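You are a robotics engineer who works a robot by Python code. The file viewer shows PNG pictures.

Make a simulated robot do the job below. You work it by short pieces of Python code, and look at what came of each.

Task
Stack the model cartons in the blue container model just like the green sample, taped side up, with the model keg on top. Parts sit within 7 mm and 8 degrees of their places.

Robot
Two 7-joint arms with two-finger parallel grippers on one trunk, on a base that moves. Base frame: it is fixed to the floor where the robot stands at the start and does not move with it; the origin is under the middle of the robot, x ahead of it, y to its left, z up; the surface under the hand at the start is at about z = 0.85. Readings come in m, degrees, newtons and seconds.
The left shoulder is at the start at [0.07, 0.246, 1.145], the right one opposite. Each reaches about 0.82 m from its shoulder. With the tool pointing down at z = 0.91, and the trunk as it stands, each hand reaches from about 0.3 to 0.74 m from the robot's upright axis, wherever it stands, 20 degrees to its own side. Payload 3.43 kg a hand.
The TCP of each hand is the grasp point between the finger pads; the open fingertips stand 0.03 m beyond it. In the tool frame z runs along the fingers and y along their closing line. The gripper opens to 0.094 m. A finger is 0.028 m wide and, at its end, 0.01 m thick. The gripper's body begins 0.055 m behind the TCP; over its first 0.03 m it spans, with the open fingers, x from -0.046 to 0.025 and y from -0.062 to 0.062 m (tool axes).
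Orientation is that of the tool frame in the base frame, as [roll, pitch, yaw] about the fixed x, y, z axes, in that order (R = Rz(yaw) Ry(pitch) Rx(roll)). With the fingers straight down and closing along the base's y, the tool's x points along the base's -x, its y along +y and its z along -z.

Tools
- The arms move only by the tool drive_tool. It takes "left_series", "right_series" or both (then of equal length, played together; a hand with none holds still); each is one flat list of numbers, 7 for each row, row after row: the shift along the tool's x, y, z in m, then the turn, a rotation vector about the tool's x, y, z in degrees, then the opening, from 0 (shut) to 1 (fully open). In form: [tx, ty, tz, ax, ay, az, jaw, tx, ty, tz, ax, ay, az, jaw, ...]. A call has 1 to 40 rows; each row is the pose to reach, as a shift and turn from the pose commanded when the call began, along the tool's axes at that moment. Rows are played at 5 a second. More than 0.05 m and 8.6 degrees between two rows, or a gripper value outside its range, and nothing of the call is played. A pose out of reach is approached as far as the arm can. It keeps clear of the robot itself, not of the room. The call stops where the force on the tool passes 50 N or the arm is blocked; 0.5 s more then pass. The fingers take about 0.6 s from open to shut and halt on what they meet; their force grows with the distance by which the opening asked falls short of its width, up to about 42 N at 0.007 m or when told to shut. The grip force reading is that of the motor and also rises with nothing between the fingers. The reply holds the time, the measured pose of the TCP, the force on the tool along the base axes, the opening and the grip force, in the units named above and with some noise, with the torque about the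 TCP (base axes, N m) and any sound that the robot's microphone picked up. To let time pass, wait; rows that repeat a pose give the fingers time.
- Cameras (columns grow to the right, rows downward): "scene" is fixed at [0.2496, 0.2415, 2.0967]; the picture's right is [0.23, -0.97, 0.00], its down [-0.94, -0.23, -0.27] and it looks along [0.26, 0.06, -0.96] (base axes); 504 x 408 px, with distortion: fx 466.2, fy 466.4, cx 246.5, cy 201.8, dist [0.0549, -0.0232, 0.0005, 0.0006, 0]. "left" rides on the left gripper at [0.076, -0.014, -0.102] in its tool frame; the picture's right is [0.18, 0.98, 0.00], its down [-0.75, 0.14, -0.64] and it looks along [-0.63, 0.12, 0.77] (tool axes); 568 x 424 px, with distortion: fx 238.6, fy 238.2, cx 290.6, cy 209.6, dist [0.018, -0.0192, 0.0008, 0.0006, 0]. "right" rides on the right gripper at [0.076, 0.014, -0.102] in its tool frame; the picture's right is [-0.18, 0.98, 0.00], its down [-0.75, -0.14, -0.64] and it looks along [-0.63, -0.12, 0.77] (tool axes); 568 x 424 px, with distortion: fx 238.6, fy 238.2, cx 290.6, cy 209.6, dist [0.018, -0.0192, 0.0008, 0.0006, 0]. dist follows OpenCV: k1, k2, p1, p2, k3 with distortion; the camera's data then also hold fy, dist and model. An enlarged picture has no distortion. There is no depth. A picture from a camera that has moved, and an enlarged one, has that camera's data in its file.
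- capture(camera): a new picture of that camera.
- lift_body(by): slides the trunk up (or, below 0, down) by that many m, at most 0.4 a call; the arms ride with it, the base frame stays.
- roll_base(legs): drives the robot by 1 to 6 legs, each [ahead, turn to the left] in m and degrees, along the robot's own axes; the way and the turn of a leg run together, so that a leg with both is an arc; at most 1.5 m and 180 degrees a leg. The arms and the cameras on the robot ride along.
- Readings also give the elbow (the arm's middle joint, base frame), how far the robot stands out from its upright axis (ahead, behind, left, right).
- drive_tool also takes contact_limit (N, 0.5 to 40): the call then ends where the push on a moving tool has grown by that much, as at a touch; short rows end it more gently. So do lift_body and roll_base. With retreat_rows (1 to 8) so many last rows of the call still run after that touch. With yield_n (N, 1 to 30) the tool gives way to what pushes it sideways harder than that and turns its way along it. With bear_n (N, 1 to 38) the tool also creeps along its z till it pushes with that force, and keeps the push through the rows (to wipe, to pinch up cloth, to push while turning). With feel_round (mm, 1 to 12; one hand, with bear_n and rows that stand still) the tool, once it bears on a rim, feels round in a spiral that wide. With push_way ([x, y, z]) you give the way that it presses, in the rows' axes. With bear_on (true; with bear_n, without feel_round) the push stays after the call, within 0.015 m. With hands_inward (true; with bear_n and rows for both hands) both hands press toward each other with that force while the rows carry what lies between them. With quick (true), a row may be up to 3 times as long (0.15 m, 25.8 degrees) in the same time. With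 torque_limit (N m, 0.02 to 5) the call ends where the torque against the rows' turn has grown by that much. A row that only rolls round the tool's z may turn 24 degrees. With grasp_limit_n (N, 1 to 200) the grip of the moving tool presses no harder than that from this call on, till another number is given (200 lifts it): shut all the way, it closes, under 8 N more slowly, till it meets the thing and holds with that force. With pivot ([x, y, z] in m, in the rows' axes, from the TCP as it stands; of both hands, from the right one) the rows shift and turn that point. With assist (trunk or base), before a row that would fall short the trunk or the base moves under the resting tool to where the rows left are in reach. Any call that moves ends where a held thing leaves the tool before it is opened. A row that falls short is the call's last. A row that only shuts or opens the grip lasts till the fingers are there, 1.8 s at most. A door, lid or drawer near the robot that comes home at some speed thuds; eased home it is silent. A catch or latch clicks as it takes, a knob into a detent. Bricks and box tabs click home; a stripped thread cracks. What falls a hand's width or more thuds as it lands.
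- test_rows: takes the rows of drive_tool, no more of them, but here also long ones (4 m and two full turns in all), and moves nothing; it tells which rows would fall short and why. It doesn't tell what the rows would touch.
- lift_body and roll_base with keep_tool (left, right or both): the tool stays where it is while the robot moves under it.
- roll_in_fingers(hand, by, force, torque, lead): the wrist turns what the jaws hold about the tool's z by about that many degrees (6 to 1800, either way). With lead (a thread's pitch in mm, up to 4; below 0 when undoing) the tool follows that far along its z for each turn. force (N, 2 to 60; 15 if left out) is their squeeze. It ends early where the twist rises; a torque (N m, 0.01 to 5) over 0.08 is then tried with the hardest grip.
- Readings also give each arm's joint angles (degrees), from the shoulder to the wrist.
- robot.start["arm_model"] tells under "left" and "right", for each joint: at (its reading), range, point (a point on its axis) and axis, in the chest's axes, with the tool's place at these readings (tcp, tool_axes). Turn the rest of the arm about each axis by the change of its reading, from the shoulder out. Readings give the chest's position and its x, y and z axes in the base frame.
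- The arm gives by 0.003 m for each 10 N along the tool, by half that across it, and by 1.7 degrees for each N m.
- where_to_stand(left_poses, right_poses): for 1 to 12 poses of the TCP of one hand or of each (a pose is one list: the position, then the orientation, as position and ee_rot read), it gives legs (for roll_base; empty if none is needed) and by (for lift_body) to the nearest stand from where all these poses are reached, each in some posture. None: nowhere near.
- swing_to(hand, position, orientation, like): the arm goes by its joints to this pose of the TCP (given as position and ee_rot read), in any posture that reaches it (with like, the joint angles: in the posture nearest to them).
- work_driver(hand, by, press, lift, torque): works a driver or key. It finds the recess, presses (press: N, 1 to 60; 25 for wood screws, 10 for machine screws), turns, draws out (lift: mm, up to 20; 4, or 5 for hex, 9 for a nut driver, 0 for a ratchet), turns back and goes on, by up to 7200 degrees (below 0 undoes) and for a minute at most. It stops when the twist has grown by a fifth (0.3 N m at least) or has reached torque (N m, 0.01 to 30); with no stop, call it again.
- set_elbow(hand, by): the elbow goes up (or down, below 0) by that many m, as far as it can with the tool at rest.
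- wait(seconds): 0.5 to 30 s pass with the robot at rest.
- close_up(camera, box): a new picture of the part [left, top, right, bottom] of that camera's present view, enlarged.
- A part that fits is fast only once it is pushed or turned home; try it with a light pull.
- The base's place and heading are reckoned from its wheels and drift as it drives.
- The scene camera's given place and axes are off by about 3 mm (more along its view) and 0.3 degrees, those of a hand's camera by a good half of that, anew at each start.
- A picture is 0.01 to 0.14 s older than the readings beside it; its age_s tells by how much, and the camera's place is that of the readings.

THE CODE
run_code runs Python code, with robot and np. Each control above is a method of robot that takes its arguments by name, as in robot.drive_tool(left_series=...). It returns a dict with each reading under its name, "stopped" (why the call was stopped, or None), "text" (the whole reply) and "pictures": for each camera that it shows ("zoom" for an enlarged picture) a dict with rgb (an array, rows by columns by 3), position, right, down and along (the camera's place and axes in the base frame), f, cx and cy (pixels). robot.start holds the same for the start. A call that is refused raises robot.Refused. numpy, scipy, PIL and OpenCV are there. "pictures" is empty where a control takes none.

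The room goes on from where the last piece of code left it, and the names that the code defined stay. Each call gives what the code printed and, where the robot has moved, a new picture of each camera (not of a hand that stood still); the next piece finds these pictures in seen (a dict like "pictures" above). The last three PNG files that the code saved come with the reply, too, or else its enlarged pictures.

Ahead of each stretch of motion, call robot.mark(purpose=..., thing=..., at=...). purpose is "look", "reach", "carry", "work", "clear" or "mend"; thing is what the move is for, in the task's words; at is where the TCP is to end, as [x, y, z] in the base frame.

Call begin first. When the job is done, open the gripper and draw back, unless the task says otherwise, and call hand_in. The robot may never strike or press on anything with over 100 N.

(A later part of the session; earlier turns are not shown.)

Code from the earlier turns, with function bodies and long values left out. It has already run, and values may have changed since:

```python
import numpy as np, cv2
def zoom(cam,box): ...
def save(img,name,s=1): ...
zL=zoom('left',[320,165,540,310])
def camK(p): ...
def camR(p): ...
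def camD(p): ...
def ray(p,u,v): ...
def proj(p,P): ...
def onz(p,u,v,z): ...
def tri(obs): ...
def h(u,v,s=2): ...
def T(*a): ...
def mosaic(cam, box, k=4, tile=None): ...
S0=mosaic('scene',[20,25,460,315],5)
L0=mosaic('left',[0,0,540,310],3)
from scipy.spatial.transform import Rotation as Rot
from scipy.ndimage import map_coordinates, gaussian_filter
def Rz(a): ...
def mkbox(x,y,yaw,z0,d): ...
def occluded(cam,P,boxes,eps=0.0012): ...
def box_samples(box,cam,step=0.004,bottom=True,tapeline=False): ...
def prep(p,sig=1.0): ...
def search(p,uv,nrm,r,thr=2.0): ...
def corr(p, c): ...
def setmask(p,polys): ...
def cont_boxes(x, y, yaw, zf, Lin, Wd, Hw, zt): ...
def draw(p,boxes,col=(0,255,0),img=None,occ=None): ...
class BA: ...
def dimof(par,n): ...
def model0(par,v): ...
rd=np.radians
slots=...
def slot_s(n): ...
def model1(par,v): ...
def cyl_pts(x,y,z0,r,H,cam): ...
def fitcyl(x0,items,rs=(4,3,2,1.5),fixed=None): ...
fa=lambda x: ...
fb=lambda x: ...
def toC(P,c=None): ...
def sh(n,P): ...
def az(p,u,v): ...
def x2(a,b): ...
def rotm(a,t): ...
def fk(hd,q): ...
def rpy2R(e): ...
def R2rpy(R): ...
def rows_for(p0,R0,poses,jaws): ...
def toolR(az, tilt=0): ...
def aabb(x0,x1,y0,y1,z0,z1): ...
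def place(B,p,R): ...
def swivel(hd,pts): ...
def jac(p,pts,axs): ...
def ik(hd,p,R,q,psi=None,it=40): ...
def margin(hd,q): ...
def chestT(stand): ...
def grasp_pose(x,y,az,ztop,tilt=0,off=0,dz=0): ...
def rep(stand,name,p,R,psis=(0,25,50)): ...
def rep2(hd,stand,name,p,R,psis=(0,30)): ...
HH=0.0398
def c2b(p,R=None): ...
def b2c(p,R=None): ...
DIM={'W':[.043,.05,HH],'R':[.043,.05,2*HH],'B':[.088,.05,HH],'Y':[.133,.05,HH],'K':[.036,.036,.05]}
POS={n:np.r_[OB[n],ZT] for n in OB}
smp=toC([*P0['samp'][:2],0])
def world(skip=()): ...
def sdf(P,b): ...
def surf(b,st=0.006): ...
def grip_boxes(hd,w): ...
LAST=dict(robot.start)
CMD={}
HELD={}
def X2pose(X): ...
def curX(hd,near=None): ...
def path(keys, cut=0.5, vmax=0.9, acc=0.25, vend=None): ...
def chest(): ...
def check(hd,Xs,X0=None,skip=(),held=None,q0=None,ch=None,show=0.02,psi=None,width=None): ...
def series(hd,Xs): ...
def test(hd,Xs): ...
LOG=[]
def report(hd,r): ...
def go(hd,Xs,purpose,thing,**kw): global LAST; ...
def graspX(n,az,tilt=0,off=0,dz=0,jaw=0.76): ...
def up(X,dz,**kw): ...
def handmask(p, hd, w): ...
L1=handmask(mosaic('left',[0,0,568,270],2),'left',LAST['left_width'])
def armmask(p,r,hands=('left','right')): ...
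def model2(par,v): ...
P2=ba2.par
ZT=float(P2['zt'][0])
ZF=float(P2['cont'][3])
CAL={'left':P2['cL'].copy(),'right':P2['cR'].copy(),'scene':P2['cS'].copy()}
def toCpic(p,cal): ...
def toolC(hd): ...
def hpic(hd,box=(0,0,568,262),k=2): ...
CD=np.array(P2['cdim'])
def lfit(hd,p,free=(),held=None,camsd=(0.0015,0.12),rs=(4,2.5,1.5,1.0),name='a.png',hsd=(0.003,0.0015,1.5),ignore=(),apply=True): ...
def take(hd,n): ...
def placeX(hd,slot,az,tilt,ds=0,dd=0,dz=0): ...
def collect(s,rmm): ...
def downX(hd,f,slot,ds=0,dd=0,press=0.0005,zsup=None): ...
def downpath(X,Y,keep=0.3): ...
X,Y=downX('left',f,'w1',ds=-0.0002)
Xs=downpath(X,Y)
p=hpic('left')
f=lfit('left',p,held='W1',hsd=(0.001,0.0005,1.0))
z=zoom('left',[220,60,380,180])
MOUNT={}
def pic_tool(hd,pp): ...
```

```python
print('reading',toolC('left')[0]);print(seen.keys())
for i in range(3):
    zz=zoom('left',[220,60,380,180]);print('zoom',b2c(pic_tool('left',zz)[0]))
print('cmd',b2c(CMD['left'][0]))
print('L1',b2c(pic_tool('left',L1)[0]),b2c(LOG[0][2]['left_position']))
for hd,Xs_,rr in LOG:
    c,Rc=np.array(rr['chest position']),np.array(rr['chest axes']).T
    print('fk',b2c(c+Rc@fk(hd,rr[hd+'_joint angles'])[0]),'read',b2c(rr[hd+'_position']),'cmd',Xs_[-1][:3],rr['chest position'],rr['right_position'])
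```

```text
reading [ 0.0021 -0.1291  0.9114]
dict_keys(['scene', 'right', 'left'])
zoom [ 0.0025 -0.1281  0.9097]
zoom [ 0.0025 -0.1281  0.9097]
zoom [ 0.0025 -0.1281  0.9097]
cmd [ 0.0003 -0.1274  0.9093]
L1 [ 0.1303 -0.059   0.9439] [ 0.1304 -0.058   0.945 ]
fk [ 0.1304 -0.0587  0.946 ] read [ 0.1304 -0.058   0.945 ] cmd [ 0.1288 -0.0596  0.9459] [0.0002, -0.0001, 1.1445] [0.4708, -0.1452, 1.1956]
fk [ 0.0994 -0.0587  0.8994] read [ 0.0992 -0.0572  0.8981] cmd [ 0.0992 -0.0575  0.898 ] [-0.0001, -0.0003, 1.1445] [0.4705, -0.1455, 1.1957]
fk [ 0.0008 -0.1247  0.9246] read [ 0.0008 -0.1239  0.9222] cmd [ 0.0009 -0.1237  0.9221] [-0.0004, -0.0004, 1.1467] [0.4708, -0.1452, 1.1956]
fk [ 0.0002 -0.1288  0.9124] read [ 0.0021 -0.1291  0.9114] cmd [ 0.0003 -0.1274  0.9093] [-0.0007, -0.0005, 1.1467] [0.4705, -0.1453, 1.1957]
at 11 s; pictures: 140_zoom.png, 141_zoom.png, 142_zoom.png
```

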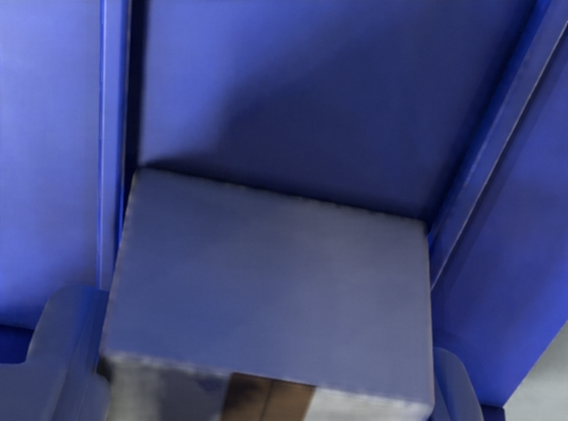

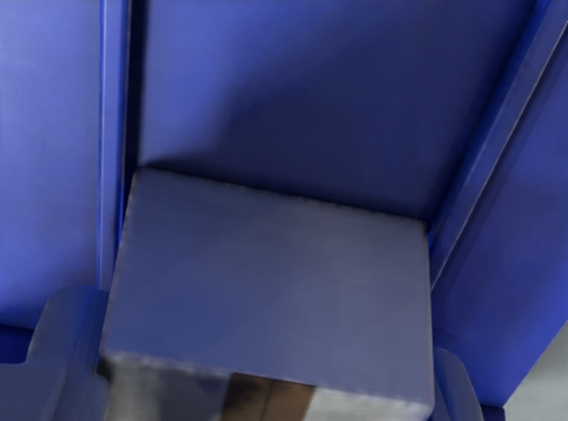

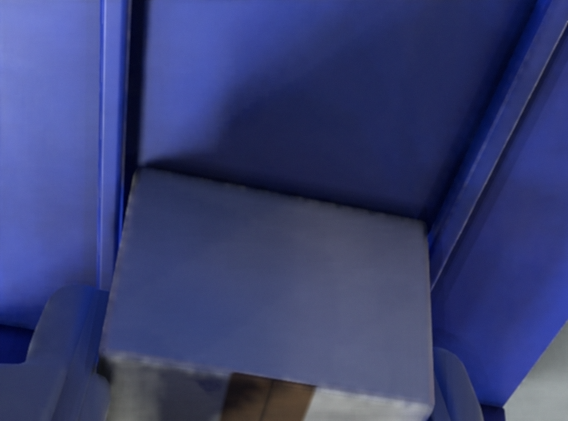

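```python
MOUNT['left']=(np.array([0.0762,-0.0142,-0.102]),MOUNT['left'][1]);MOUNT['right']=(np.array([0.0762,0.0140,-0.102]),MOUNT['right'][1])
def hpic(hd,box=(0,0,568,262),k=2):
    m=handmask(mosaic(hd,list(box),k),hd,LAST[hd+'_width']);q=toCpic(m,CAL[hd]);q['tool']=b2c(*pic_tool(hd,m));q['raw']=m;return q
def lfit(hd,p,free=(),held=None,camsd=(0.0015,0.12),rs=(4,2.5,1.5,1.0),name='a.png',hsd=(0.001,0.0005,1.0),ignore=(),apply=True):
    pt,Rt=p['tool'];par={n:POS[n][:3].copy() for n in free};par['cam']=np.zeros(6);par['round']=[0.00025]
    pri={'cam':(0,np.array([camsd[0]]*3+[rd(camsd[1])]*3))};H0=HELD.get(hd)
    for n in free: pri[n]=(POS[n][:3].copy(),np.array([.01,.01,rd(5)]))
    if held: par['h']=np.zeros(6);pri['h']=(0,np.array([hsd[0],hsd[0],hsd[1]]+[rd(hsd[2])]*3))
    def tool(par):
        q=corr(p,par['cam']);M=camR(q).T@camR(corr(p,np.zeros(6)));return q['position']+M@(pt-p['position']),M@Rt
    def hbox(par):
        c,R,hs=H0;return (c+R@par['h'][:3],R@Rot.from_rotvec(par['h'][3:]).as_matrix(),hs)
    def model(par,v):
        B=cont_boxes(0,0,0,ZF,*CD,ZT)
        for n in POS:
            if n==held: continue
            if np.linalg.norm(POS[n][:2]-pt[:2])>0.42: continue
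            x=par[n] if n in par else POS[n][:3]
            B[('_' if n=='K' or n in ignore else '')+n]=mkbox(*x,POS[n][3],DIM[n[0]])
        if held: B['held']=place({'a':hbox(par)},*tool(par))['a']
        return B
    v=dict(p=p,c=['cam']);b=BA(par,pri,model,[v])
    st=b.solve([k for k in par if k!='round'],rs=rs);par=b.par
    t2,R2=tool(par);out=dict(tool=(t2,R2),par=par,ba=b);pc,Rc=b2c(*CMD[hd]);out['err']=t2-pc
    rr=b.resid(par,True)[0];i=0;txt=[]
    for o in b.obs[0]: n=len(o[1]);txt.append('%s %d/%.2f'%(o[0],n,np.median(np.abs(rr[i:i+n]))*.5));i+=n
    print('fit',' '.join(txt));print('  tool seen-cmd mm',((t2-pc)*1e3).round(1),'deg',Rot.from_matrix(R2@Rc.T).as_rotvec(degrees=True).round(2),'seen-pic mm',((t2-pt)*1e3).round(1),'sd',(b.sd['cam'][:3]*1e3).round(1))
    for n in free:
        print('  ',n,'moved mm',((par[n][:2]-POS[n][:2])*1e3).round(1),'deg %.1f'%np.degrees(par[n][2]-POS[n][2]),'now',par[n][:2],'%.1f'%np.degrees(par[n][2]),'sd',(b.sd[n][:2]*1e3).round(1))
        if apply: POS[n][:3]=par[n]
    if held:
        hb=model(par,v)['held'];out['box']=hb
        print('   held delta mm',(par['h'][:3]*1e3).round(1),'deg',np.degrees(par['h'][3:]).round(2),'| centre',hb[0][:2],'underside %.4f'%(hb[0][2]-hb[2][2]),'yaw %.2f'%np.degrees(np.arctan2(hb[1][1,0],hb[1][0,0])),'up',np.degrees(hb[1][:2,2]).round(2))
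        if apply: HELD[hd]=hbox(par)
    if name:
        im=draw(b.cam(v,par),model(par,v));im[~p['mask']]=(im[~p['mask']]*.7).astype(np.uint8);save(im,name)
    return out
def take(hd,n,err=np.zeros(3)):
    pt,Rt=b2c(*CMD[hd]);pt=pt+err;c,R,hs=mkbox(*POS[n],DIM[n[0]]);c=Rt.T@(c-pt);R=Rt.T@R
    if R[0,0]<0: R=R@Rz(np.pi)
    c[1]=0;t=np.arctan2(R[2,0],R[0,0]);R=np.array([[np.cos(t),0,np.sin(t)],[0,-1,0],[np.sin(t),0,-np.cos(t)]])
    HELD[hd]=(c,R,hs)
DONE={}
def setpos(n,slot,ds=0,dd=0): POS[n]=np.array([dd,slot_s(slot)+ds,np.pi/2,ZF+slots[slot][3]*HH]);DONE[slot]=n
def clearpath(hd,dz,ds=0,jaw=0.68):
    X=curX(hd);O=up(X,0,jaw=jaw);E=up(O,dz,s=O[1]+ds)
    return np.vstack([O,path([O,up(O,dz*.4),E],cut=0.02,vmax=0.6,acc=0.2)])
setpos('W1','w1',-0.0002,0.0003)
Xs=clearpath('left',0.09,0.02);check('left',Xs,show=0.012)
G=graspX('B6',0,0,0,0.002);H=up(G,0.05);X0=Xs[-1]
Xn=path([X0,up(X0,0,z=1.15,tilt=rd(10),az=rd(75)),up(G,0,z=1.15),H],cut=[0.06,0.07])
check('left',Xn,X0)
r=go('left',Xs,'clear','white model carton')
p=hpic('left');f=lfit('left',p,free=['W1']);test('left',Xn)
```

```text
rows 8 ik err 0.0000 joint margins [ 25  36 137  47 142 109  91] end q [145  15   8  97  22 -55 -74]
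  close: tip/wr 6.8@0, tip/W1 6.9@0, fin/W1 7.3@0, lump/wr 10.2@0, tip/rail2 11.4@0, tip/rail1 11.5@0
 rows 20 ik err 0.0000 joint margins [ 15  16 113  47 141  72  63] end q [ 137   -7   29   94   -6  -55 -109]
  close: 
t 13.4 stopped: None | at C [ 0.0001 -0.1095  1.0001] err mm [-0.2 -2.1  0.8] deg [-0.2  -0.09  0.32]
  F [-0.1, 0.5, -0.1] T [0.0, -0.01, 0.02] w 0.0645 grip 0.1 q [145.7, 14.3, 7.8, 96.9, 22.6, -55.1, -74.4] elbow C [-0.267  0.044  1.363] chest z 1.1469 swivel 16
  extra {"left joints allow a turn about the tool's z of": [150.0, -240.0]}
fit wr 50/0.09 fl 59/0.25 W1 102/0.23 W3 26/0.33 R1 8/0.32 R3 109/0.16 B1 18/0.31 B4 34/0.21 B6 11/0.24 Y1 123/0.15 Y2 93/0.23
  tool seen-cmd mm [-0.7 -1.2 -0.8] deg [-0.13 -0.12  0.19] seen-pic mm [-0.   0.1  0.2] sd [0.3 0.2 0.2]
   W1 moved mm [-0.1  0.6] deg -0.2 now [ 0.0002 -0.1346] 89.8 sd [0.2 0.2]
  test: every row is in reach
at 13 s; pictures: scene, left, a.png
```

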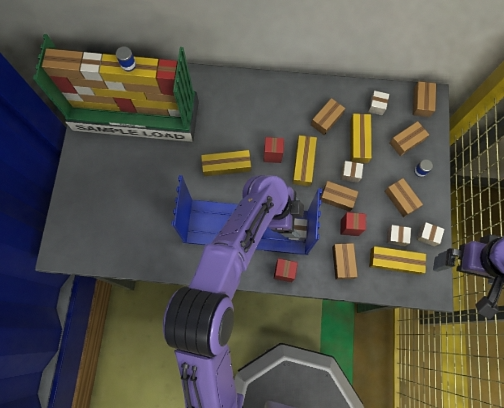

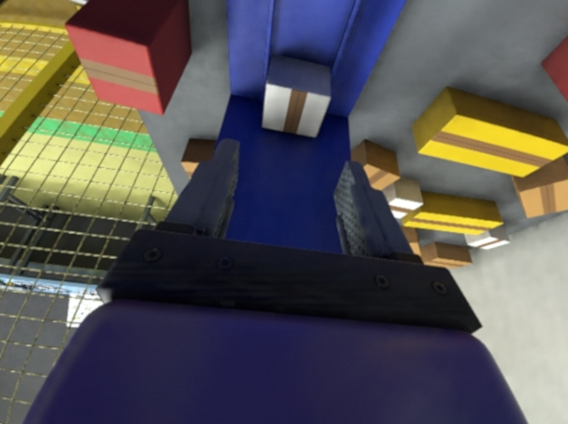

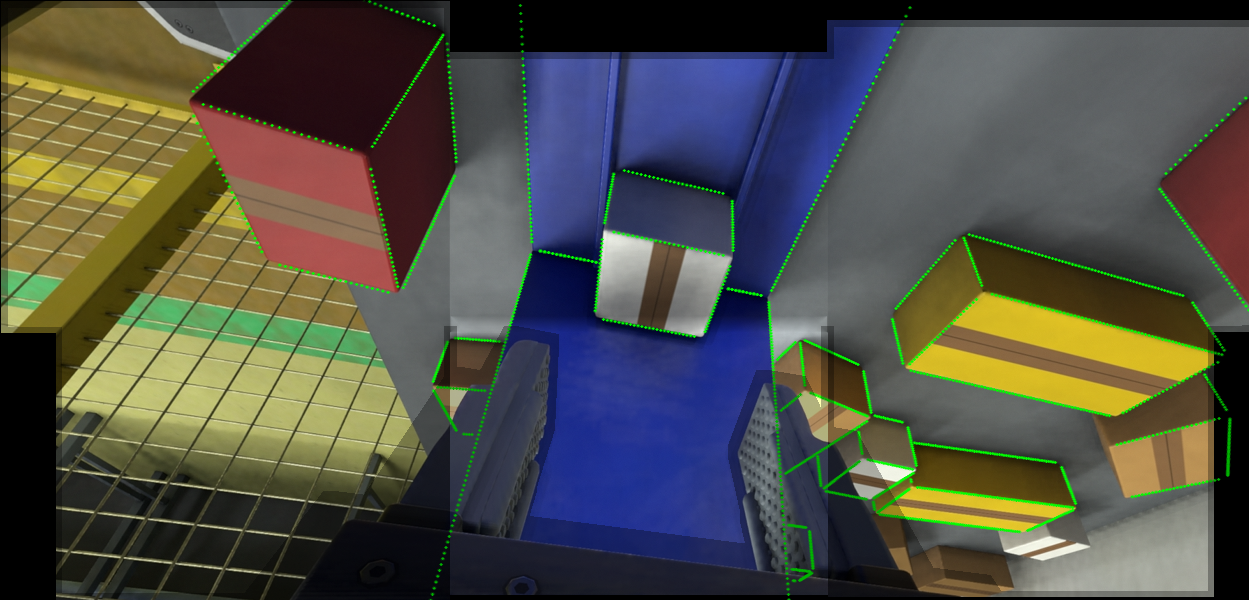

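```python
r=go('left',Xn,'reach','brown model carton')
p=hpic('left');f=lfit('left',p,free=['B6'])
G=graspX('B6',0,0,0,0.002);G[:3]-=f['err']*[1,1,0];X0=curX('left',G[3])
Xs=path([X0,up(G,0.035),G],cut=0.01,vmax=0.35,acc=0.12);check('left',Xs,X0,skip=['B6'])
```

```text
t 17.6 stopped: None | at C [-0.0722 -0.2635  0.9395] err mm [-1.5 -0.4 -2. ] deg [-0.01  0.1  -0.13]
  F [-0.2, -0.4, -1.2] T [0.02, 0.01, 0.0] w 0.0714 grip 0.0 q [137.7, -7.1, 29.2, 94.2, -5.4, -54.6, -109.3] elbow C [-0.252 -0.075  1.34 ] chest z 1.1464 swivel 14
  extra {"left joints allow a turn about the tool's z of": [140.0, -40.0]}
fit W4 84/0.18 W5 3/0.32 R2 11/0.09 R3 92/0.22 B6 126/0.08 Y3 191/0.08
  tool seen-cmd mm [-2.4 -1.2 -1.7] deg [-0.06 -0.08 -0.25] seen-pic mm [-0.5 -1.2 -0.2] sd [0.3 0.3 0.1]
   B6 moved mm [ 0.1 -0. ] deg -0.3 now [-0.0706 -0.2631] 7.7 sd [0.1 0.2]
 rows 7 ik err 0.0000 joint margins [ 33  14 118  50 155 109  61] end q [ 131   -9   27   92   -9  -49 -111]
  close: tip/table 11.8@6, fin/Y3 16.1@6
at 18 s; pictures: scene, left, a.png
```

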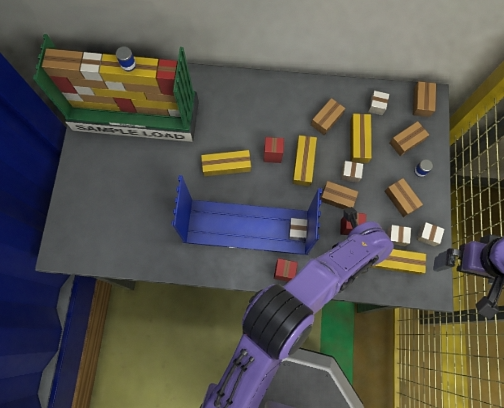

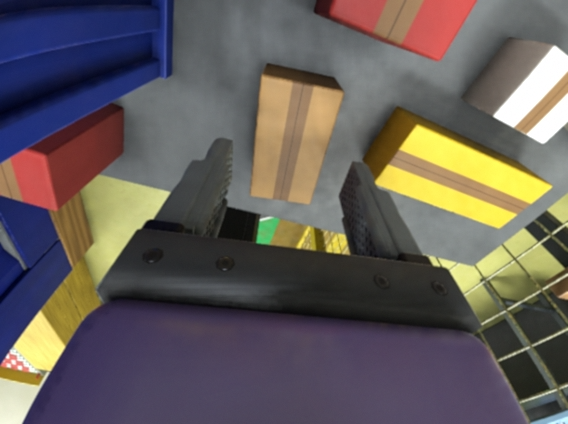

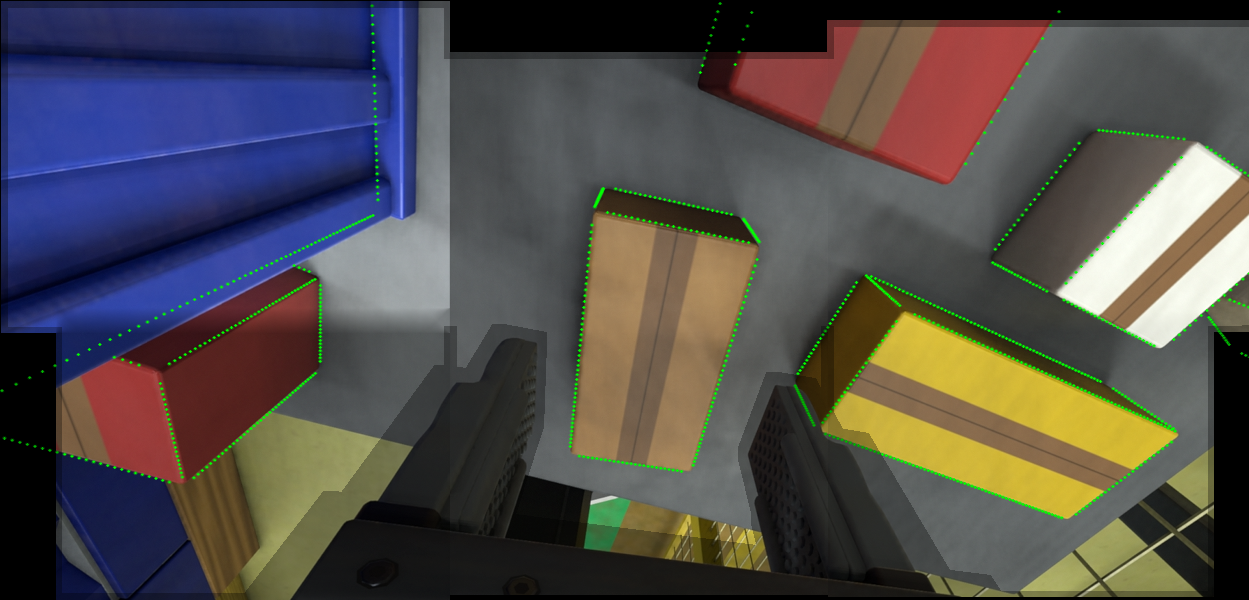

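```python
def pick(hd,n,f,az,tilt=0,off=0,dz=0.002,thing='',jaw=0.76):
    G=graspX(n,az,tilt,off,dz,jaw);G[:3]-=f['err'];X0=curX(hd,G[3]);G[3]+=2*np.pi*np.round((X0[3]-G[3])/2/np.pi)
    Xs=path([X0,up(G,(X0[2]-G[2])*0.75),G],cut=0.01,vmax=0.35,acc=0.12);Xs=np.vstack([Xs,G,up(G,0,jaw=0)])
    r=go(hd,Xs,'reach',thing,grasp_limit_n=20);take(hd,n,f['err']);return r
r=pick('left','B6',f,0,thing='brown model carton')
p=hpic('left');f=lfit('left',p,held='B6',hsd=(0.002,0.0005,0.5))
PL=placeX('left','b1',np.pi/2,0);X0=curX('left',PL[3])
Hv=up(PL,0.013,s=PL[1]+0.005)
Xs=path([X0,up(X0,0,z=1.16),up(Hv,0,z=1.16,s=Hv[1]+0.02),Hv],cut=[0.075,0.075])
check('left',Xs,X0,skip=['B6'],held=HELD['left'],width=0.05);test('left',Xs)
```

```text
t 20.7 stopped: None | at C [-0.0688 -0.2637  0.8916] err mm [-0.6 -1.9 -1.7] deg [0.1  0.01 0.09]
  F [-0.6, 0.4, 0.7] T [0.01, 0.05, -0.04] w 0.0532 grip 20.4 q [131.4, -9.3, 26.9, 92.4, -8.7, -48.9, -110.3] elbow C [-0.241 -0.084  1.313] chest z 1.1464 swivel 14
  extra {'left_mean force': [-0.19, -0.06, 0.14], 'right_mean force': [0.03, 0.05, 0.0], "left joints allow a turn about the tool's z of": [100.0, -40.0]}
fit W4 24/0.08 R2 52/0.10 R3 52/0.29 Y3 142/0.08 held 68/0.13
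  tool seen-cmd mm [-1.1 -1.2 -1. ] deg [ 0.06  0.01 -0.01] seen-pic mm [-0.5 -1.1 -0.9] sd [0.3 0.2 0.2]
   held delta mm [-1.   0.4 -0.3] deg [-0.01  0.44 -0.11] | centre [-0.0704 -0.2629] underside 0.8502 yaw 7.56 up [0.45 0.01]
 rows 25 ik err 0.0000 joint margins [ 10  14 113  48 145  74  61] end q [137   2   2  96   9 -48 -67]
  close: held/table 1.1@0, held/W1 6.4@24, held/rail1 9.3@24, held/rail2 9.3@24, held/floor 12.7@24, tip/table 13.5@0
  test: every row is in reach
at 21 s; pictures: scene, left, a.png
```

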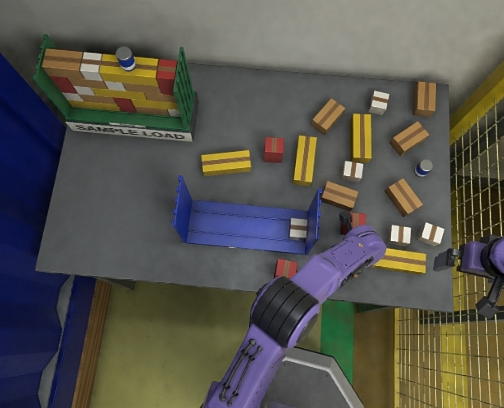

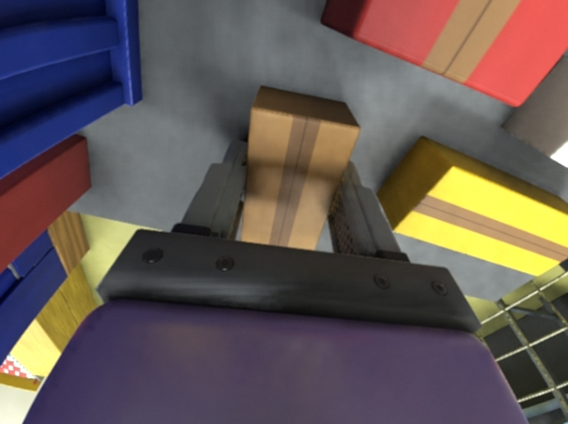

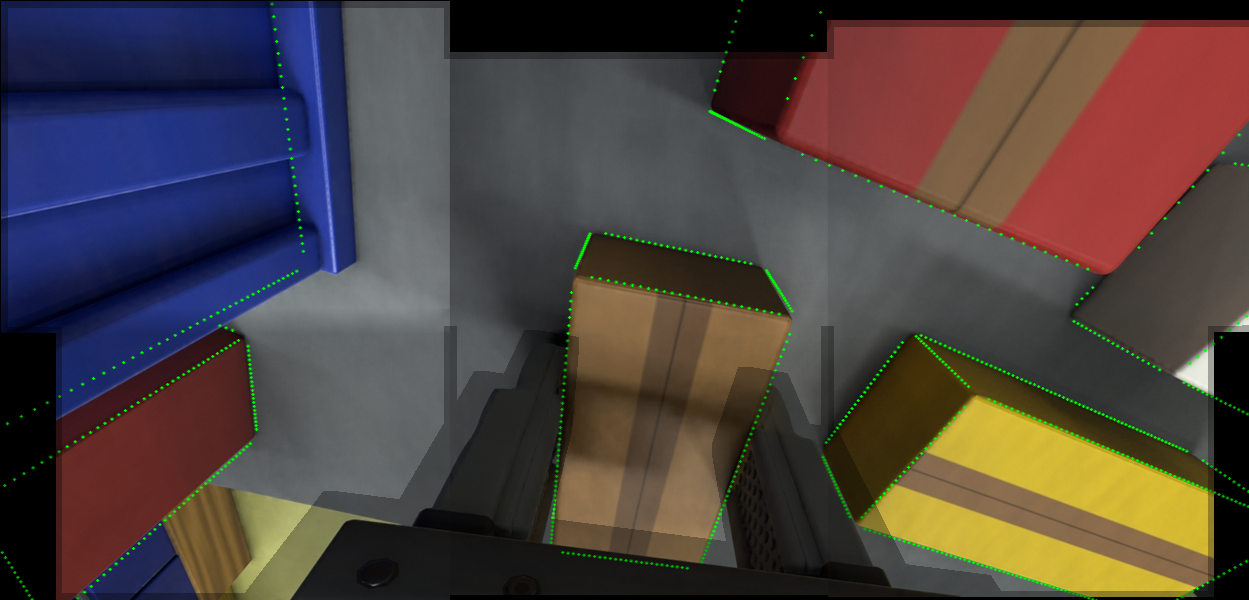

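```python
r=robot.wait(seconds=0.5);LAST=r;report('left',r)
z=zoom('left',[200,70,400,250]);save(z['rgb'],'b.png',1.6)
```

```text
t 21.2 stopped: None | at C [-0.0688 -0.2638  0.8916] err mm [-0.6 -2.  -1.7] deg [0.1  0.01 0.09]
  F [-0.6, -0.7, 0.6] T [0.0, 0.03, -0.02] w 0.0532 grip 20.7 q [131.4, -9.3, 26.9, 92.4, -8.7, -48.9, -110.3] elbow C [-0.241 -0.084  1.313] chest z 1.1464 swivel 14
  extra {'left_mean force': [-0.13, 0.42, 0.49], 'right_mean force': [0.34, 0.15, -0.19]}
at 21 s; pictures: scene, b.png
```

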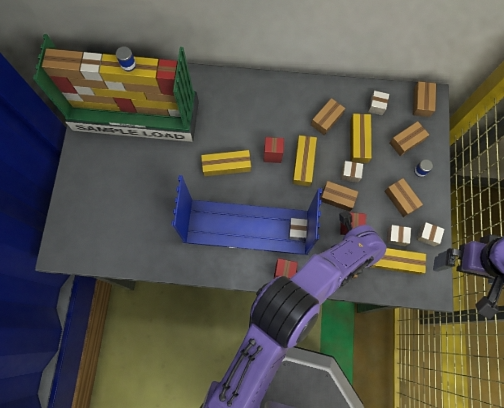

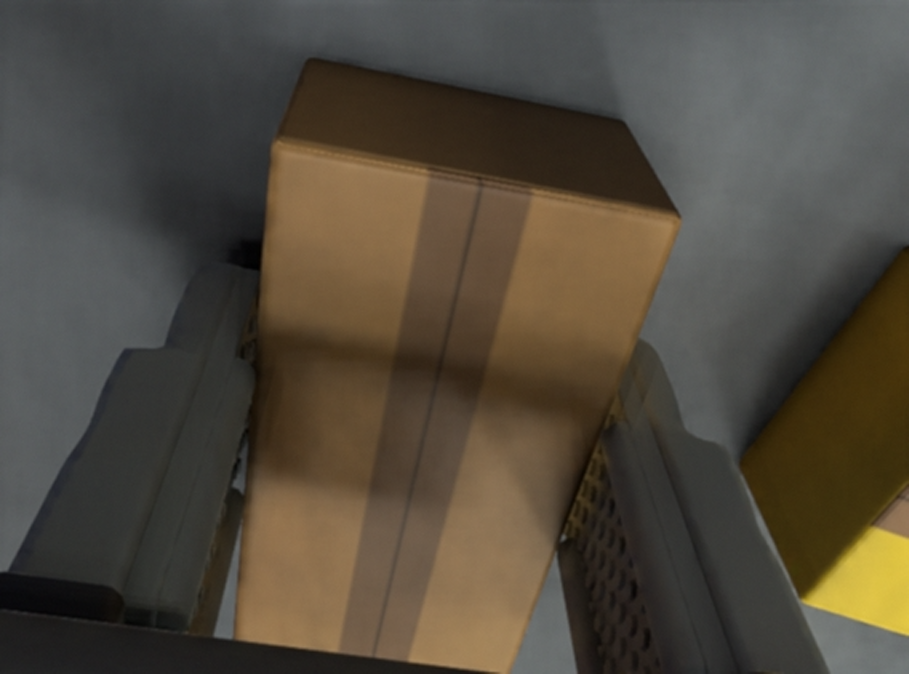

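```python
def in_tool(hd,pp,u,v,y):
    pt,Rt=pic_tool(hd,pp);o,d=ray(corr(pp,CAL[hd]),u,v);o=Rt.T@(o-pt);d=Rt.T@d;return o+d*(y-o[1])/d[1]
print('ridge',in_tool('left',z,252/1.6,365/1.6,-0.0255),'far ridge',in_tool('left',z,235/1.6,490/1.6,-0.026),in_tool('left',z,562/1.6,543/1.6,0.0255),in_tool('left',z,603/1.6,432/1.6,0.0255),'tip',in_tool('left',z,258/1.6,268/1.6,-0.0266))
print('ridge (open)',in_tool('left',zL,*h(297,172),0.0455),in_tool('left',zL,*h(220,325),0.0455),'tip',in_tool('left',zL,*h(256,47),0.047),in_tool('left',zL,*h(177,215),0.047))
r=go('left',Xs,'carry','brown model carton')
p=hpic('left');f=lfit('left',p,held='B6')
X,Y=downX('left',f,'b1',ds=-0.0002)
```

```text
ridge [ 0.0117 -0.0255  0.0042] far ridge [-0.0063 -0.026  -0.0009] [-0.0117  0.0255  0.0044] [0.0095 0.0255 0.0052] tip [ 0.0218 -0.0266  0.0128]
ridge (open) [0.0128 0.0455 0.0026] [-0.0089  0.0455  0.0023] tip [0.0142 0.047  0.0272] [-0.0121  0.047   0.0281]
t 26.5 stopped: None | at C [ 0.0002 -0.0626  0.9159] err mm [-0.2 -1.1 -0.8] deg [ 0.    0.   -0.14]
  F [0.5, -0.2, -0.6] T [-0.03, -0.01, -0.02] w 0.0532 grip 20.2 q [137.2, 1.2, 1.5, 95.6, 9.7, -48.4, -67.0] elbow C [-0.239 -0.021  1.336] chest z 1.1466 swivel 2
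  extra {"left joints allow a turn about the tool's z of": [150.0, -110.0]}
fit fl 62/0.08 R1 29/0.23 R3 118/0.17 Y1 59/0.15 Y4 17/0.07 held 74/0.09
  tool seen-cmd mm [ 0.1 -0.1 -0.6] deg [ 0.05 -0.09 -0.2 ] seen-pic mm [0.1 1.  0.3] sd [0.2 0.2 0.1]
   held delta mm [-0.1  0.3 -0. ] deg [ 0.79 -0.43  0.22] | centre [-0.0002 -0.0627] underside 0.8740 yaw 89.91 up [ 0.68 -0.04]
  shift mm [  0.2  -5.  -12.9] turn [0.09 0.04]
at 26 s; pictures: scene, left, a.png
```

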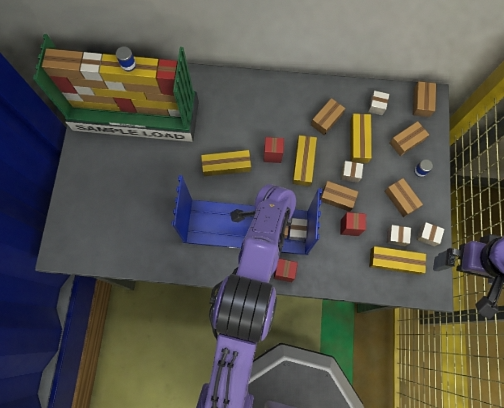

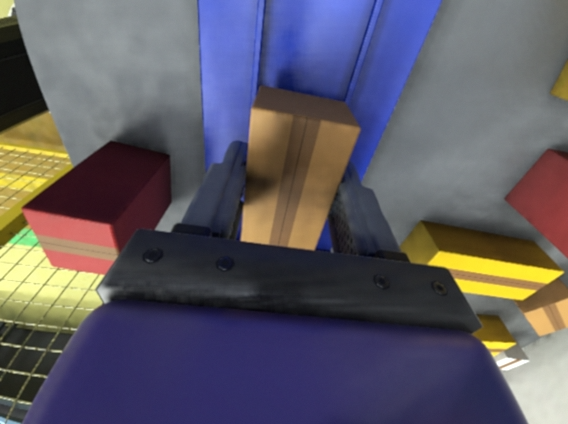

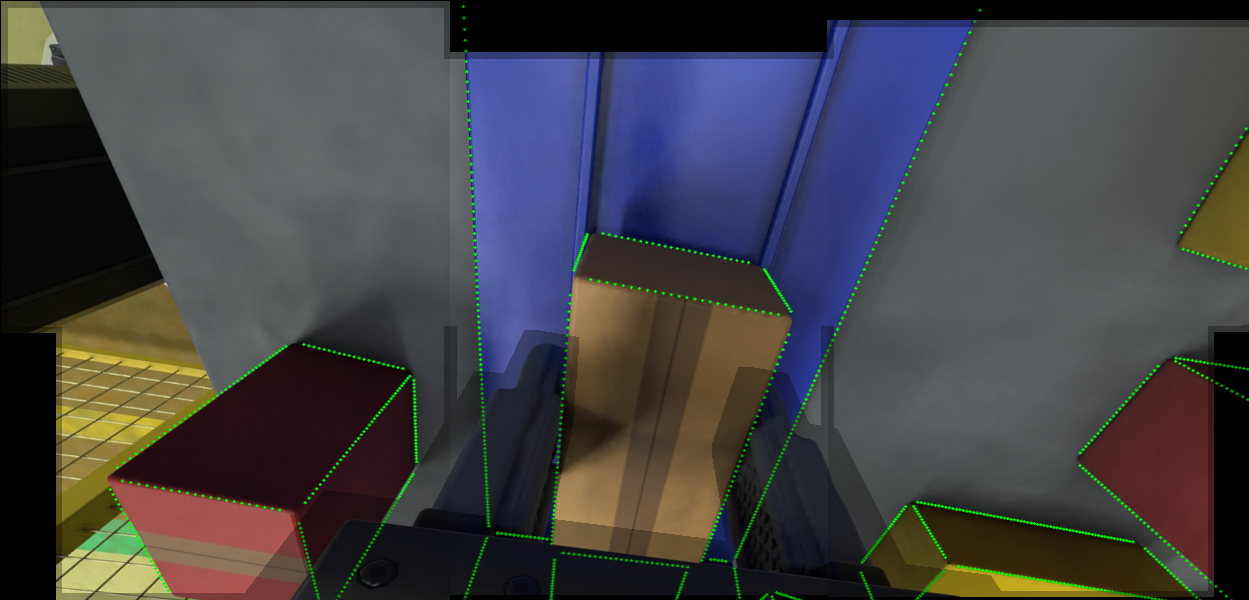

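```python
def setdown(hd,f,slot,n,thing,ds=0,dd=0,keep=0.3,zsup=None,press=0.0005):
    X,Y=downX(hd,f,slot,ds,dd,press,zsup)
    r=go(hd,downpath(X,Y,keep),'carry',thing,contact_limit=6)
    p=hpic(hd);return r,lfit(hd,p,held=n,name='b.png')
r,f=setdown('left',f,'b1','B6','brown model carton',ds=-0.0001)
```

```text
shift mm [  0.2  -4.9 -12.9] turn [0.09 0.04]
t 28.1 stopped: stopped in row 6 (left hand): the force on the tool changed by as much as was asked; the commanded pose now lies on the row's line, as far along as the tool got | at C [ 0.0023 -0.067   0.9098] err mm [ 1.8 -0.6  6. ] deg [ 0.04 -0.1  -0.23]
  F [-0.5, 0.6, 0.5] T [0.01, -0.07, 0.0] w 0.0532 grip 19.8 q [135.9, 0.7, 1.9, 94.9, 9.6, -47.7, -66.6] elbow C [-0.234 -0.025  1.334] chest z 1.1465 swivel 2
  extra {"left joints allow a turn about the tool's z of": [160.0, -110.0], 'stopped in row 6 (left hand)': "the force on the tool changed by as much as was asked; the commanded pose now lies on the row's line, as far along as the tool got"}
fit fl 60/0.09 R1 23/0.28 R3 113/0.17 Y1 55/0.14 Y4 9/0.03 held 72/0.10
  tool seen-cmd mm [ 1.2 -0.2  5.3] deg [ 0.14 -0.14 -0.27] seen-pic mm [-1.4 -0.  -0.4] sd [0.2 0.2 0.1]
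   held delta mm [-0.1 -0.1 -0.1] deg [-0.42  0.17 -0.06] | centre [ 0.0012 -0.0677] underside 0.8669 yaw 89.88 up [0.22 0.08]
at 28 s; pictures: scene, left, b.png
```

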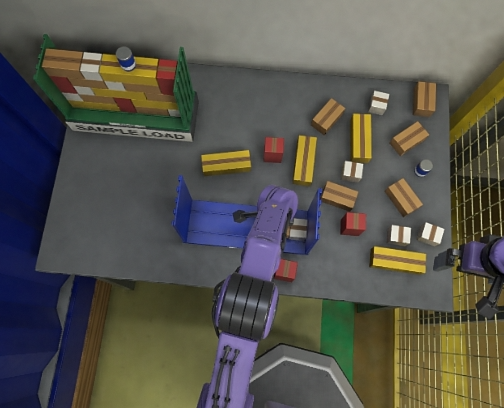

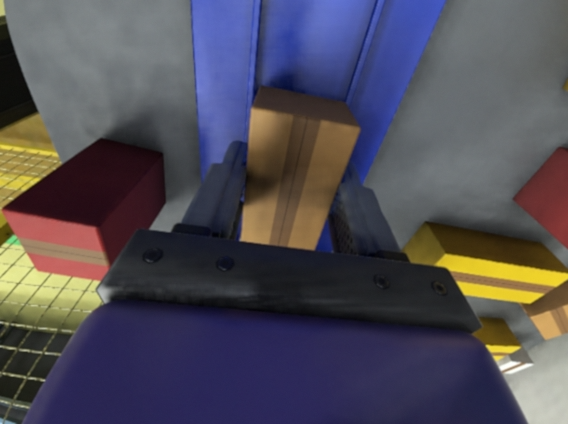

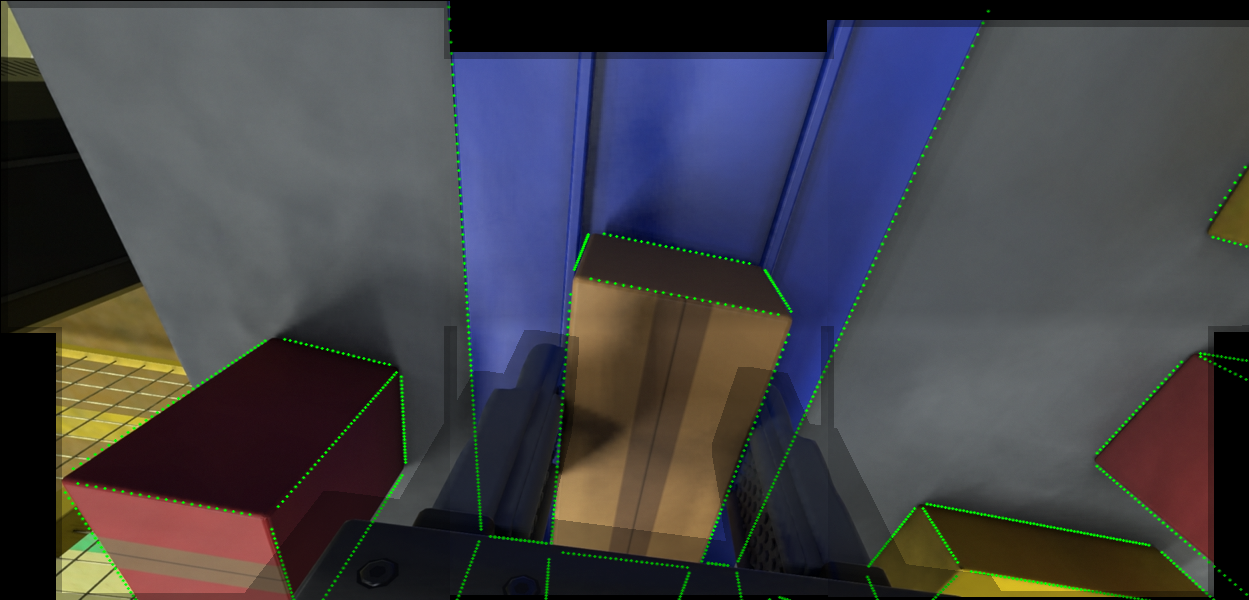

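```python
import matplotlib
```

```text
Traceback (most recent call last):
  File "code34", line 2, in <module>
    import matplotlib
ModuleNotFoundError: No module named 'matplotlib'
at 28 s; pictures: none, as the robot has not moved
```

```python
def prof(p,z,s0,s1):
    dd=np.arange(-0.04,0.04,0.0001);ss=np.linspace(s0,s1,30)
    D,S=np.meshgrid(dd,ss);uv=proj(p,np.c_[D.ravel(),S.ravel(),np.full(D.size,z)])
    g=np.stack([map_coordinates(p['rgb'][...,i].astype(float),[uv[:,1],uv[:,0]],order=1) for i in range(3)],-1).reshape(30,-1,3)
    return dd,g
def edges(p,s0,s1):
    dd,g=prof(p,ZF,s0,s1);m=g.mean(0).sum(1);gr=np.gradient(gaussian_filter(m,1.5))
    ix=[i for i in range(2,len(m)-2) if abs(gr[i])>2 and abs(gr[i])>=abs(gr[i-2:i+3]).max()]
    print('cam',p['position'],[(round(dd[i]*1e3,1),round(gr[i],1)) for i in ix]);return np.repeat(g,4,0).astype(np.uint8)
pa=f['ba'].cam(f['ba'].views[0],f['par'])
pb=toCpic(L1,P2['cL']+P2['vL1']);pc_=toCpic(L0,P2['cL']+P2['vL0'])
save(np.vstack([edges(pa,-0.005,0.015),edges(pb,-0.09,-0.03),edges(pc_,-0.05,0.05),edges(toCpic(S0,P2['cS']),-0.14,-0.05)]),'a.png',1.6)
```

```text
cam [-0.0129  0.0101  1.0125] [(np.float64(-30.6), np.float64(-8.7)), (np.float64(-30.0), np.float64(11.9)), (np.float64(-27.5), np.float64(-24.6)), (np.float64(-26.4), np.float64(9.3)), (np.float64(-24.0), np.float64(7.3)), (np.float64(26.5), np.float64(-15.7)), (np.float64(27.8), np.float64(19.0)), (np.float64(28.7), np.float64(-4.8)), (np.float64(30.6), np.float64(-15.5)), (np.float64(32.5), np.float64(3.2))]
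cam [0.0958 0.0473 1.0113] [(np.float64(-35.8), np.float64(2.8)), (np.float64(-33.6), np.float64(-8.8)), (np.float64(-33.0), np.float64(11.3)), (np.float64(-30.8), np.float64(-22.3)), (np.float64(-30.1), np.float64(-10.5)), (np.float64(-26.4), np.float64(3.0)), (np.float64(-25.4), np.float64(4.2)), (np.float64(-23.9), np.float64(13.9)), (np.float64(-20.0), np.float64(3.5)), (np.float64(-14.7), np.float64(3.2)), (np.float64(-9.4), np.float64(3.4)), (np.float64(-4.2), np.float64(3.1)), (np.float64(1.1), np.float64(3.2)), (np.float64(6.4), np.float64(3.0)), (np.float64(11.6), np.float64(2.9)), (np.float64(16.9), np.float64(3.1)), (np.float64(22.2), np.float64(2.1)), (np.float64(24.4), np.float64(-16.3)), (np.float64(24.9), np.float64(22.1)), (np.float64(27.2), np.float64(-32.5)), (np.float64(29.9), np.float64(7.6)), (np.float64(30.7), np.float64(4.8)), (np.float64(32.4), np.float64(15.8))]
cam [-0.1073  0.0534  1.3994] [(np.float64(-29.9), np.float64(-10.8)), (np.float64(-28.9), np.float64(15.3)), (np.float64(-26.2), np.float64(-13.7)), (np.float64(-25.3), np.float64(5.3)), (np.float64(-23.6), np.float64(2.5)), (np.float64(26.5), np.float64(-11.4)), (np.float64(27.7), np.float64(18.0)), (np.float64(28.9), np.float64(-3.0)), (np.float64(30.4), np.float64(-9.6)), (np.float64(31.5), np.float64(2.9))]
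cam [-0.2808 -0.0271  2.0969] [(np.float64(-29.5), np.float64(-18.0)), (np.float64(-28.4), np.float64(22.2)), (np.float64(-27.4), np.float64(-2.4)), (np.float64(-25.8), np.float64(-17.5)), (np.float64(-25.0), np.float64(10.0)), (np.float64(26.7), np.float64(-16.9)), (np.float64(27.9), np.float64(22.6)), (np.float64(28.9), np.float64(-3.7)), (np.float64(30.5), np.float64(-13.7)), (np.float64(31.4), np.float64(7.4))]
at 28 s; pictures: a.png
```

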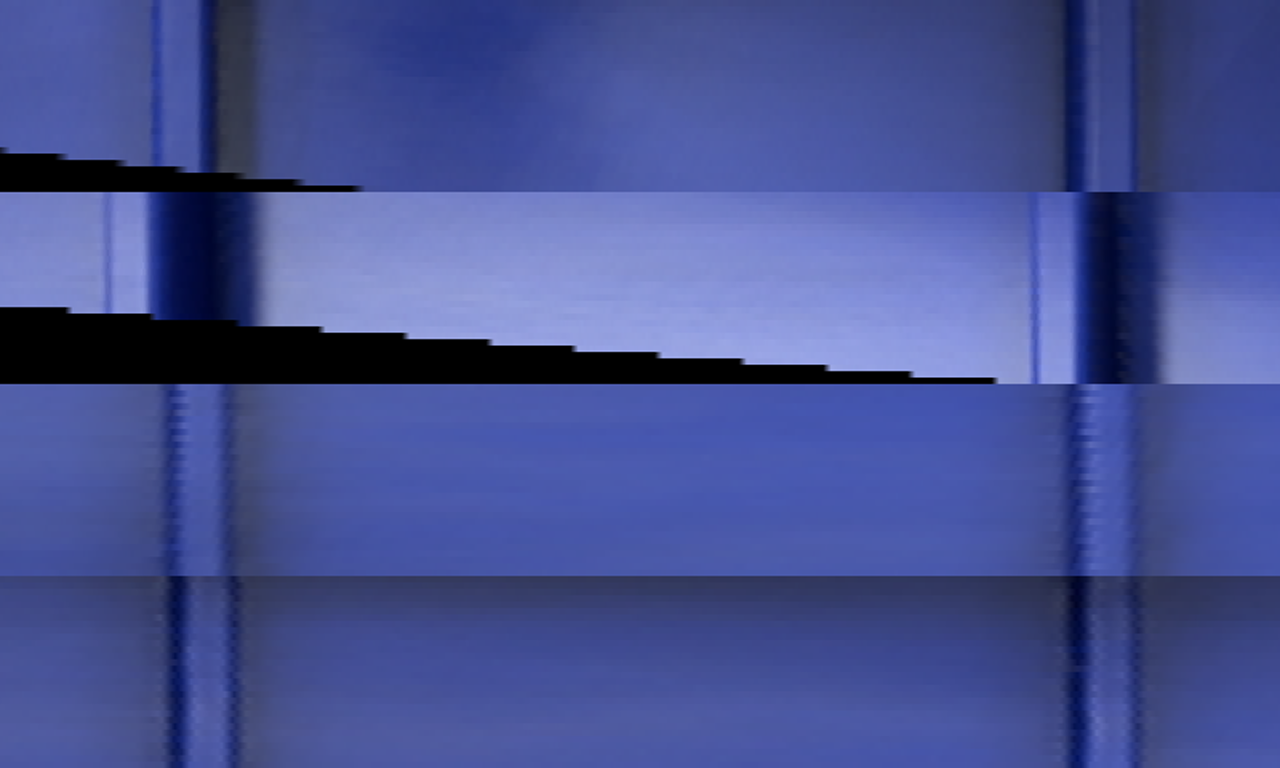

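```python
CMD['left']=(CMD['left'][0]+[0,0,0.0059],CMD['left'][1])
X,Y=downX('left',f,'b1',ds=-0.0001,dd=-0.0002)
A=up(Y,X[2]-Y[2]+0.0003)
Xs=np.vstack([A,A,path([A,Y],vmax=0.05,acc=0.03,vend=0.02),Y])
r=go('left',Xs,'mend','brown model carton',contact_limit=6)
p=hpic('left');f=lfit('left',p,held='B6',name='b.png')
```

```text
shift mm [-1.4  0.1 -5.8] turn [ 0.12 -0.08]
t 29.7 stopped: None | at C [ 0.0003 -0.0669  0.9043] err mm [ 1.2 -0.6  0.4] deg [-0.04 -0.   -0.35]
  F [0.6, 0.0, 1.4] T [0.02, 0.02, 0.02] w 0.0532 grip 20.6 q [135.5, 0.7, 1.9, 95.3, 9.3, -46.8, -66.8] elbow C [-0.236 -0.023  1.331] chest z 1.1466 swivel 2
  extra {"left joints allow a turn about the tool's z of": [160.0, -110.0]}
fit fl 58/0.08 R1 19/0.12 R3 109/0.17 Y1 45/0.10 Y4 3/0.14 held 74/0.10
  tool seen-cmd mm [ 0.2 -0.5  0.2] deg [-0.01 -0.05 -0.42] seen-pic mm [-0.1  1.3 -0.8] sd [0.2 0.2 0.1]
   held delta mm [ 0.   0.1 -0. ] deg [ 0.46  0.08 -0.02] | centre [-0.0013 -0.0679] underside 0.8619 yaw 89.83 up [0.77 0.24]
at 30 s; pictures: scene, left, b.png
```

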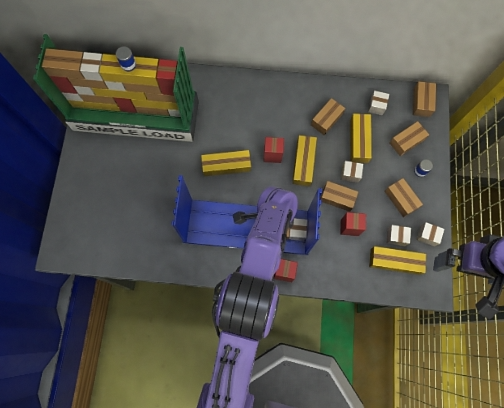

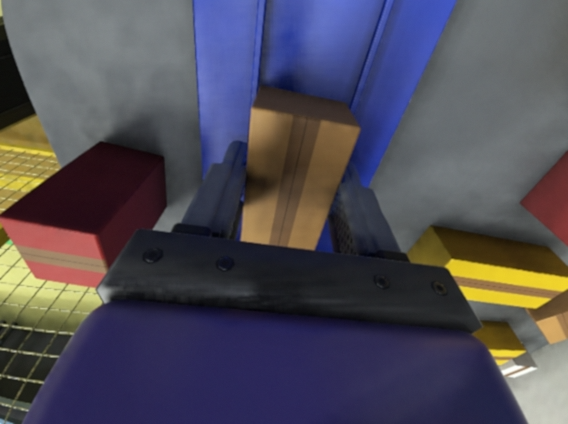

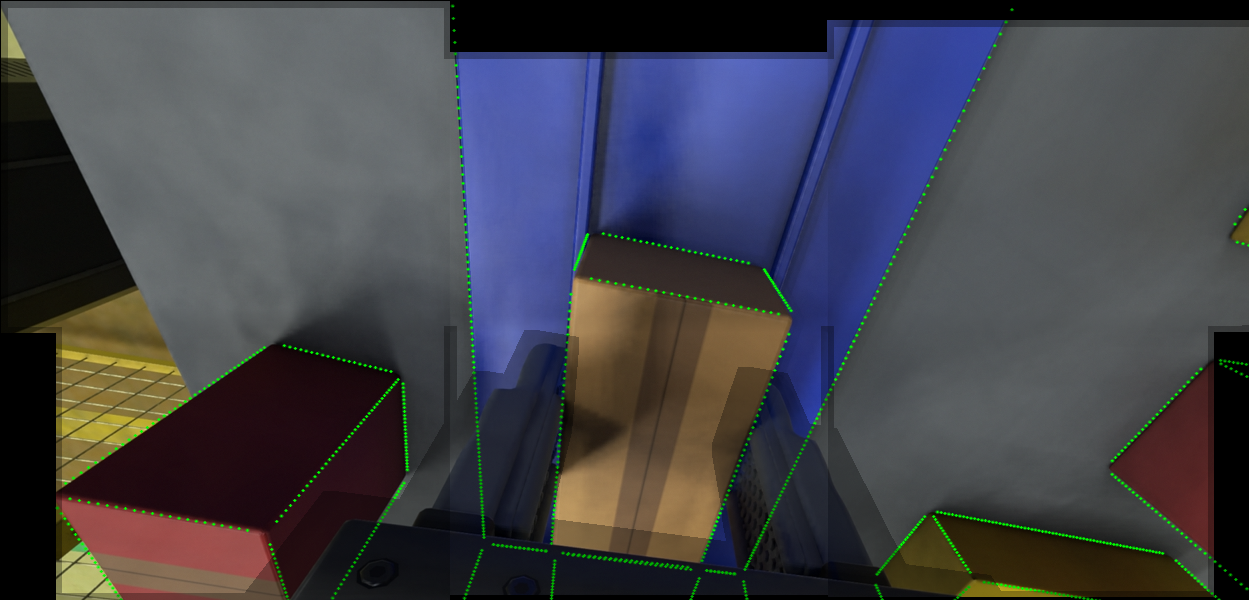

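```python
def world(skip=()):
    W={n:mkbox(*POS[n],DIM[n[0]]) for n in POS if n not in skip}
    W['table']=aabb(-.171,.489,-.549,.545,ZT-.04,ZT);W['floor']=aabb(-.06,.06,-.175,.175,ZT,ZF)
    W['wl']=aabb(-.06,.06,.1585,.170,ZT,ZF+.206);W['wr']=aabb(-.06,.06,-.170,-.1585,ZT,ZF+.206)
    W['rail1']=aabb(.0265,.0295,-.16,.16,ZF,ZF+.005);W['rail2']=aabb(-.0295,-.0265,-.16,.16,ZF,ZF+.005)
    W['sample']=aabb(smp[0]-.07,smp[0]+.07,smp[1]-.18,smp[1]+.18,ZT,1.175)
    W['fence']=aabb(-1.5,.5,-.7,-.615,0,2.2);W['back']=aabb(.495,.6,-1,1,0,2.2);W['bluewall']=aabb(-1.5,.5,.61,.8,0,2.2)
    return W
setpos('B6','b1',-0.0004,-0.001)
Xs=clearpath('left',0.075,0.005,jaw=0.72);check('left',Xs,show=0.012)
r=go('left',Xs,'clear','brown model carton')
p=hpic('left');f=lfit('left',p,free=['W1','B6'],name='b.png')
G=graspX('R3',np.pi,0,0,0.009);H=up(G,0.045);X0=curX('left')
Xn=path([X0,up((X0+H)/2,0,z=1.01),H],cut=0.06)
check('left',Xn,X0);test('left',Xn)
```

```text
rows 7 ik err 0.0000 joint margins [ 25  24 145  48 152 107 105] end q [145   2   2  96  12 -57 -64]
  close: tip/rail1 8.1@0, tip/B6 8.7@0, tip/rail2 9.0@0, fin/B6 9.0@0
t 31.8 stopped: None | at C [-0.0006 -0.0621  0.9793] err mm [ 0.2 -0.8  0.4] deg [-0.04 -0.    0.05]
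  F [0.8, 0.2, 0.1] T [0.03, 0.0, 0.0] w 0.0674 grip 0.1 q [145.3, 1.9, 2.2, 96.3, 11.6, -57.4, -63.2] elbow C [-0.27  -0.01   1.366] chest z 1.1466 swivel 3
  extra {"left joints allow a turn about the tool's z of": [160.0, -90.0]}
fit wr 28/0.27 fl 83/0.12 W1 36/0.15 R1 74/0.14 R3 116/0.19 B1 21/0.23 B4 3/0.05 B6 132/0.14 Y1 93/0.15 Y4 38/0.11
  tool seen-cmd mm [-0.5 -0.8 -0.1] deg [-0.01 -0.06  0.1 ] seen-pic mm [ 0.4  1.1 -0.3] sd [0.3 0.2 0.1]
   W1 moved mm [-0.2  0. ] deg 0.0 now [-0.     -0.1346] 89.8 sd [0.3 0.3]
   B6 moved mm [-0.1 -0.1] deg 0.1 now [-0.0011 -0.068 ] 90.1 sd [0.1 0.1]
 rows 16 ik err 0.0000 joint margins [  7   2 145  24 121 107 108] end q [163 -21   2 120  43 -52   3]
  close: 
  test: every row is in reach
at 32 s; pictures: scene, left, b.png
```

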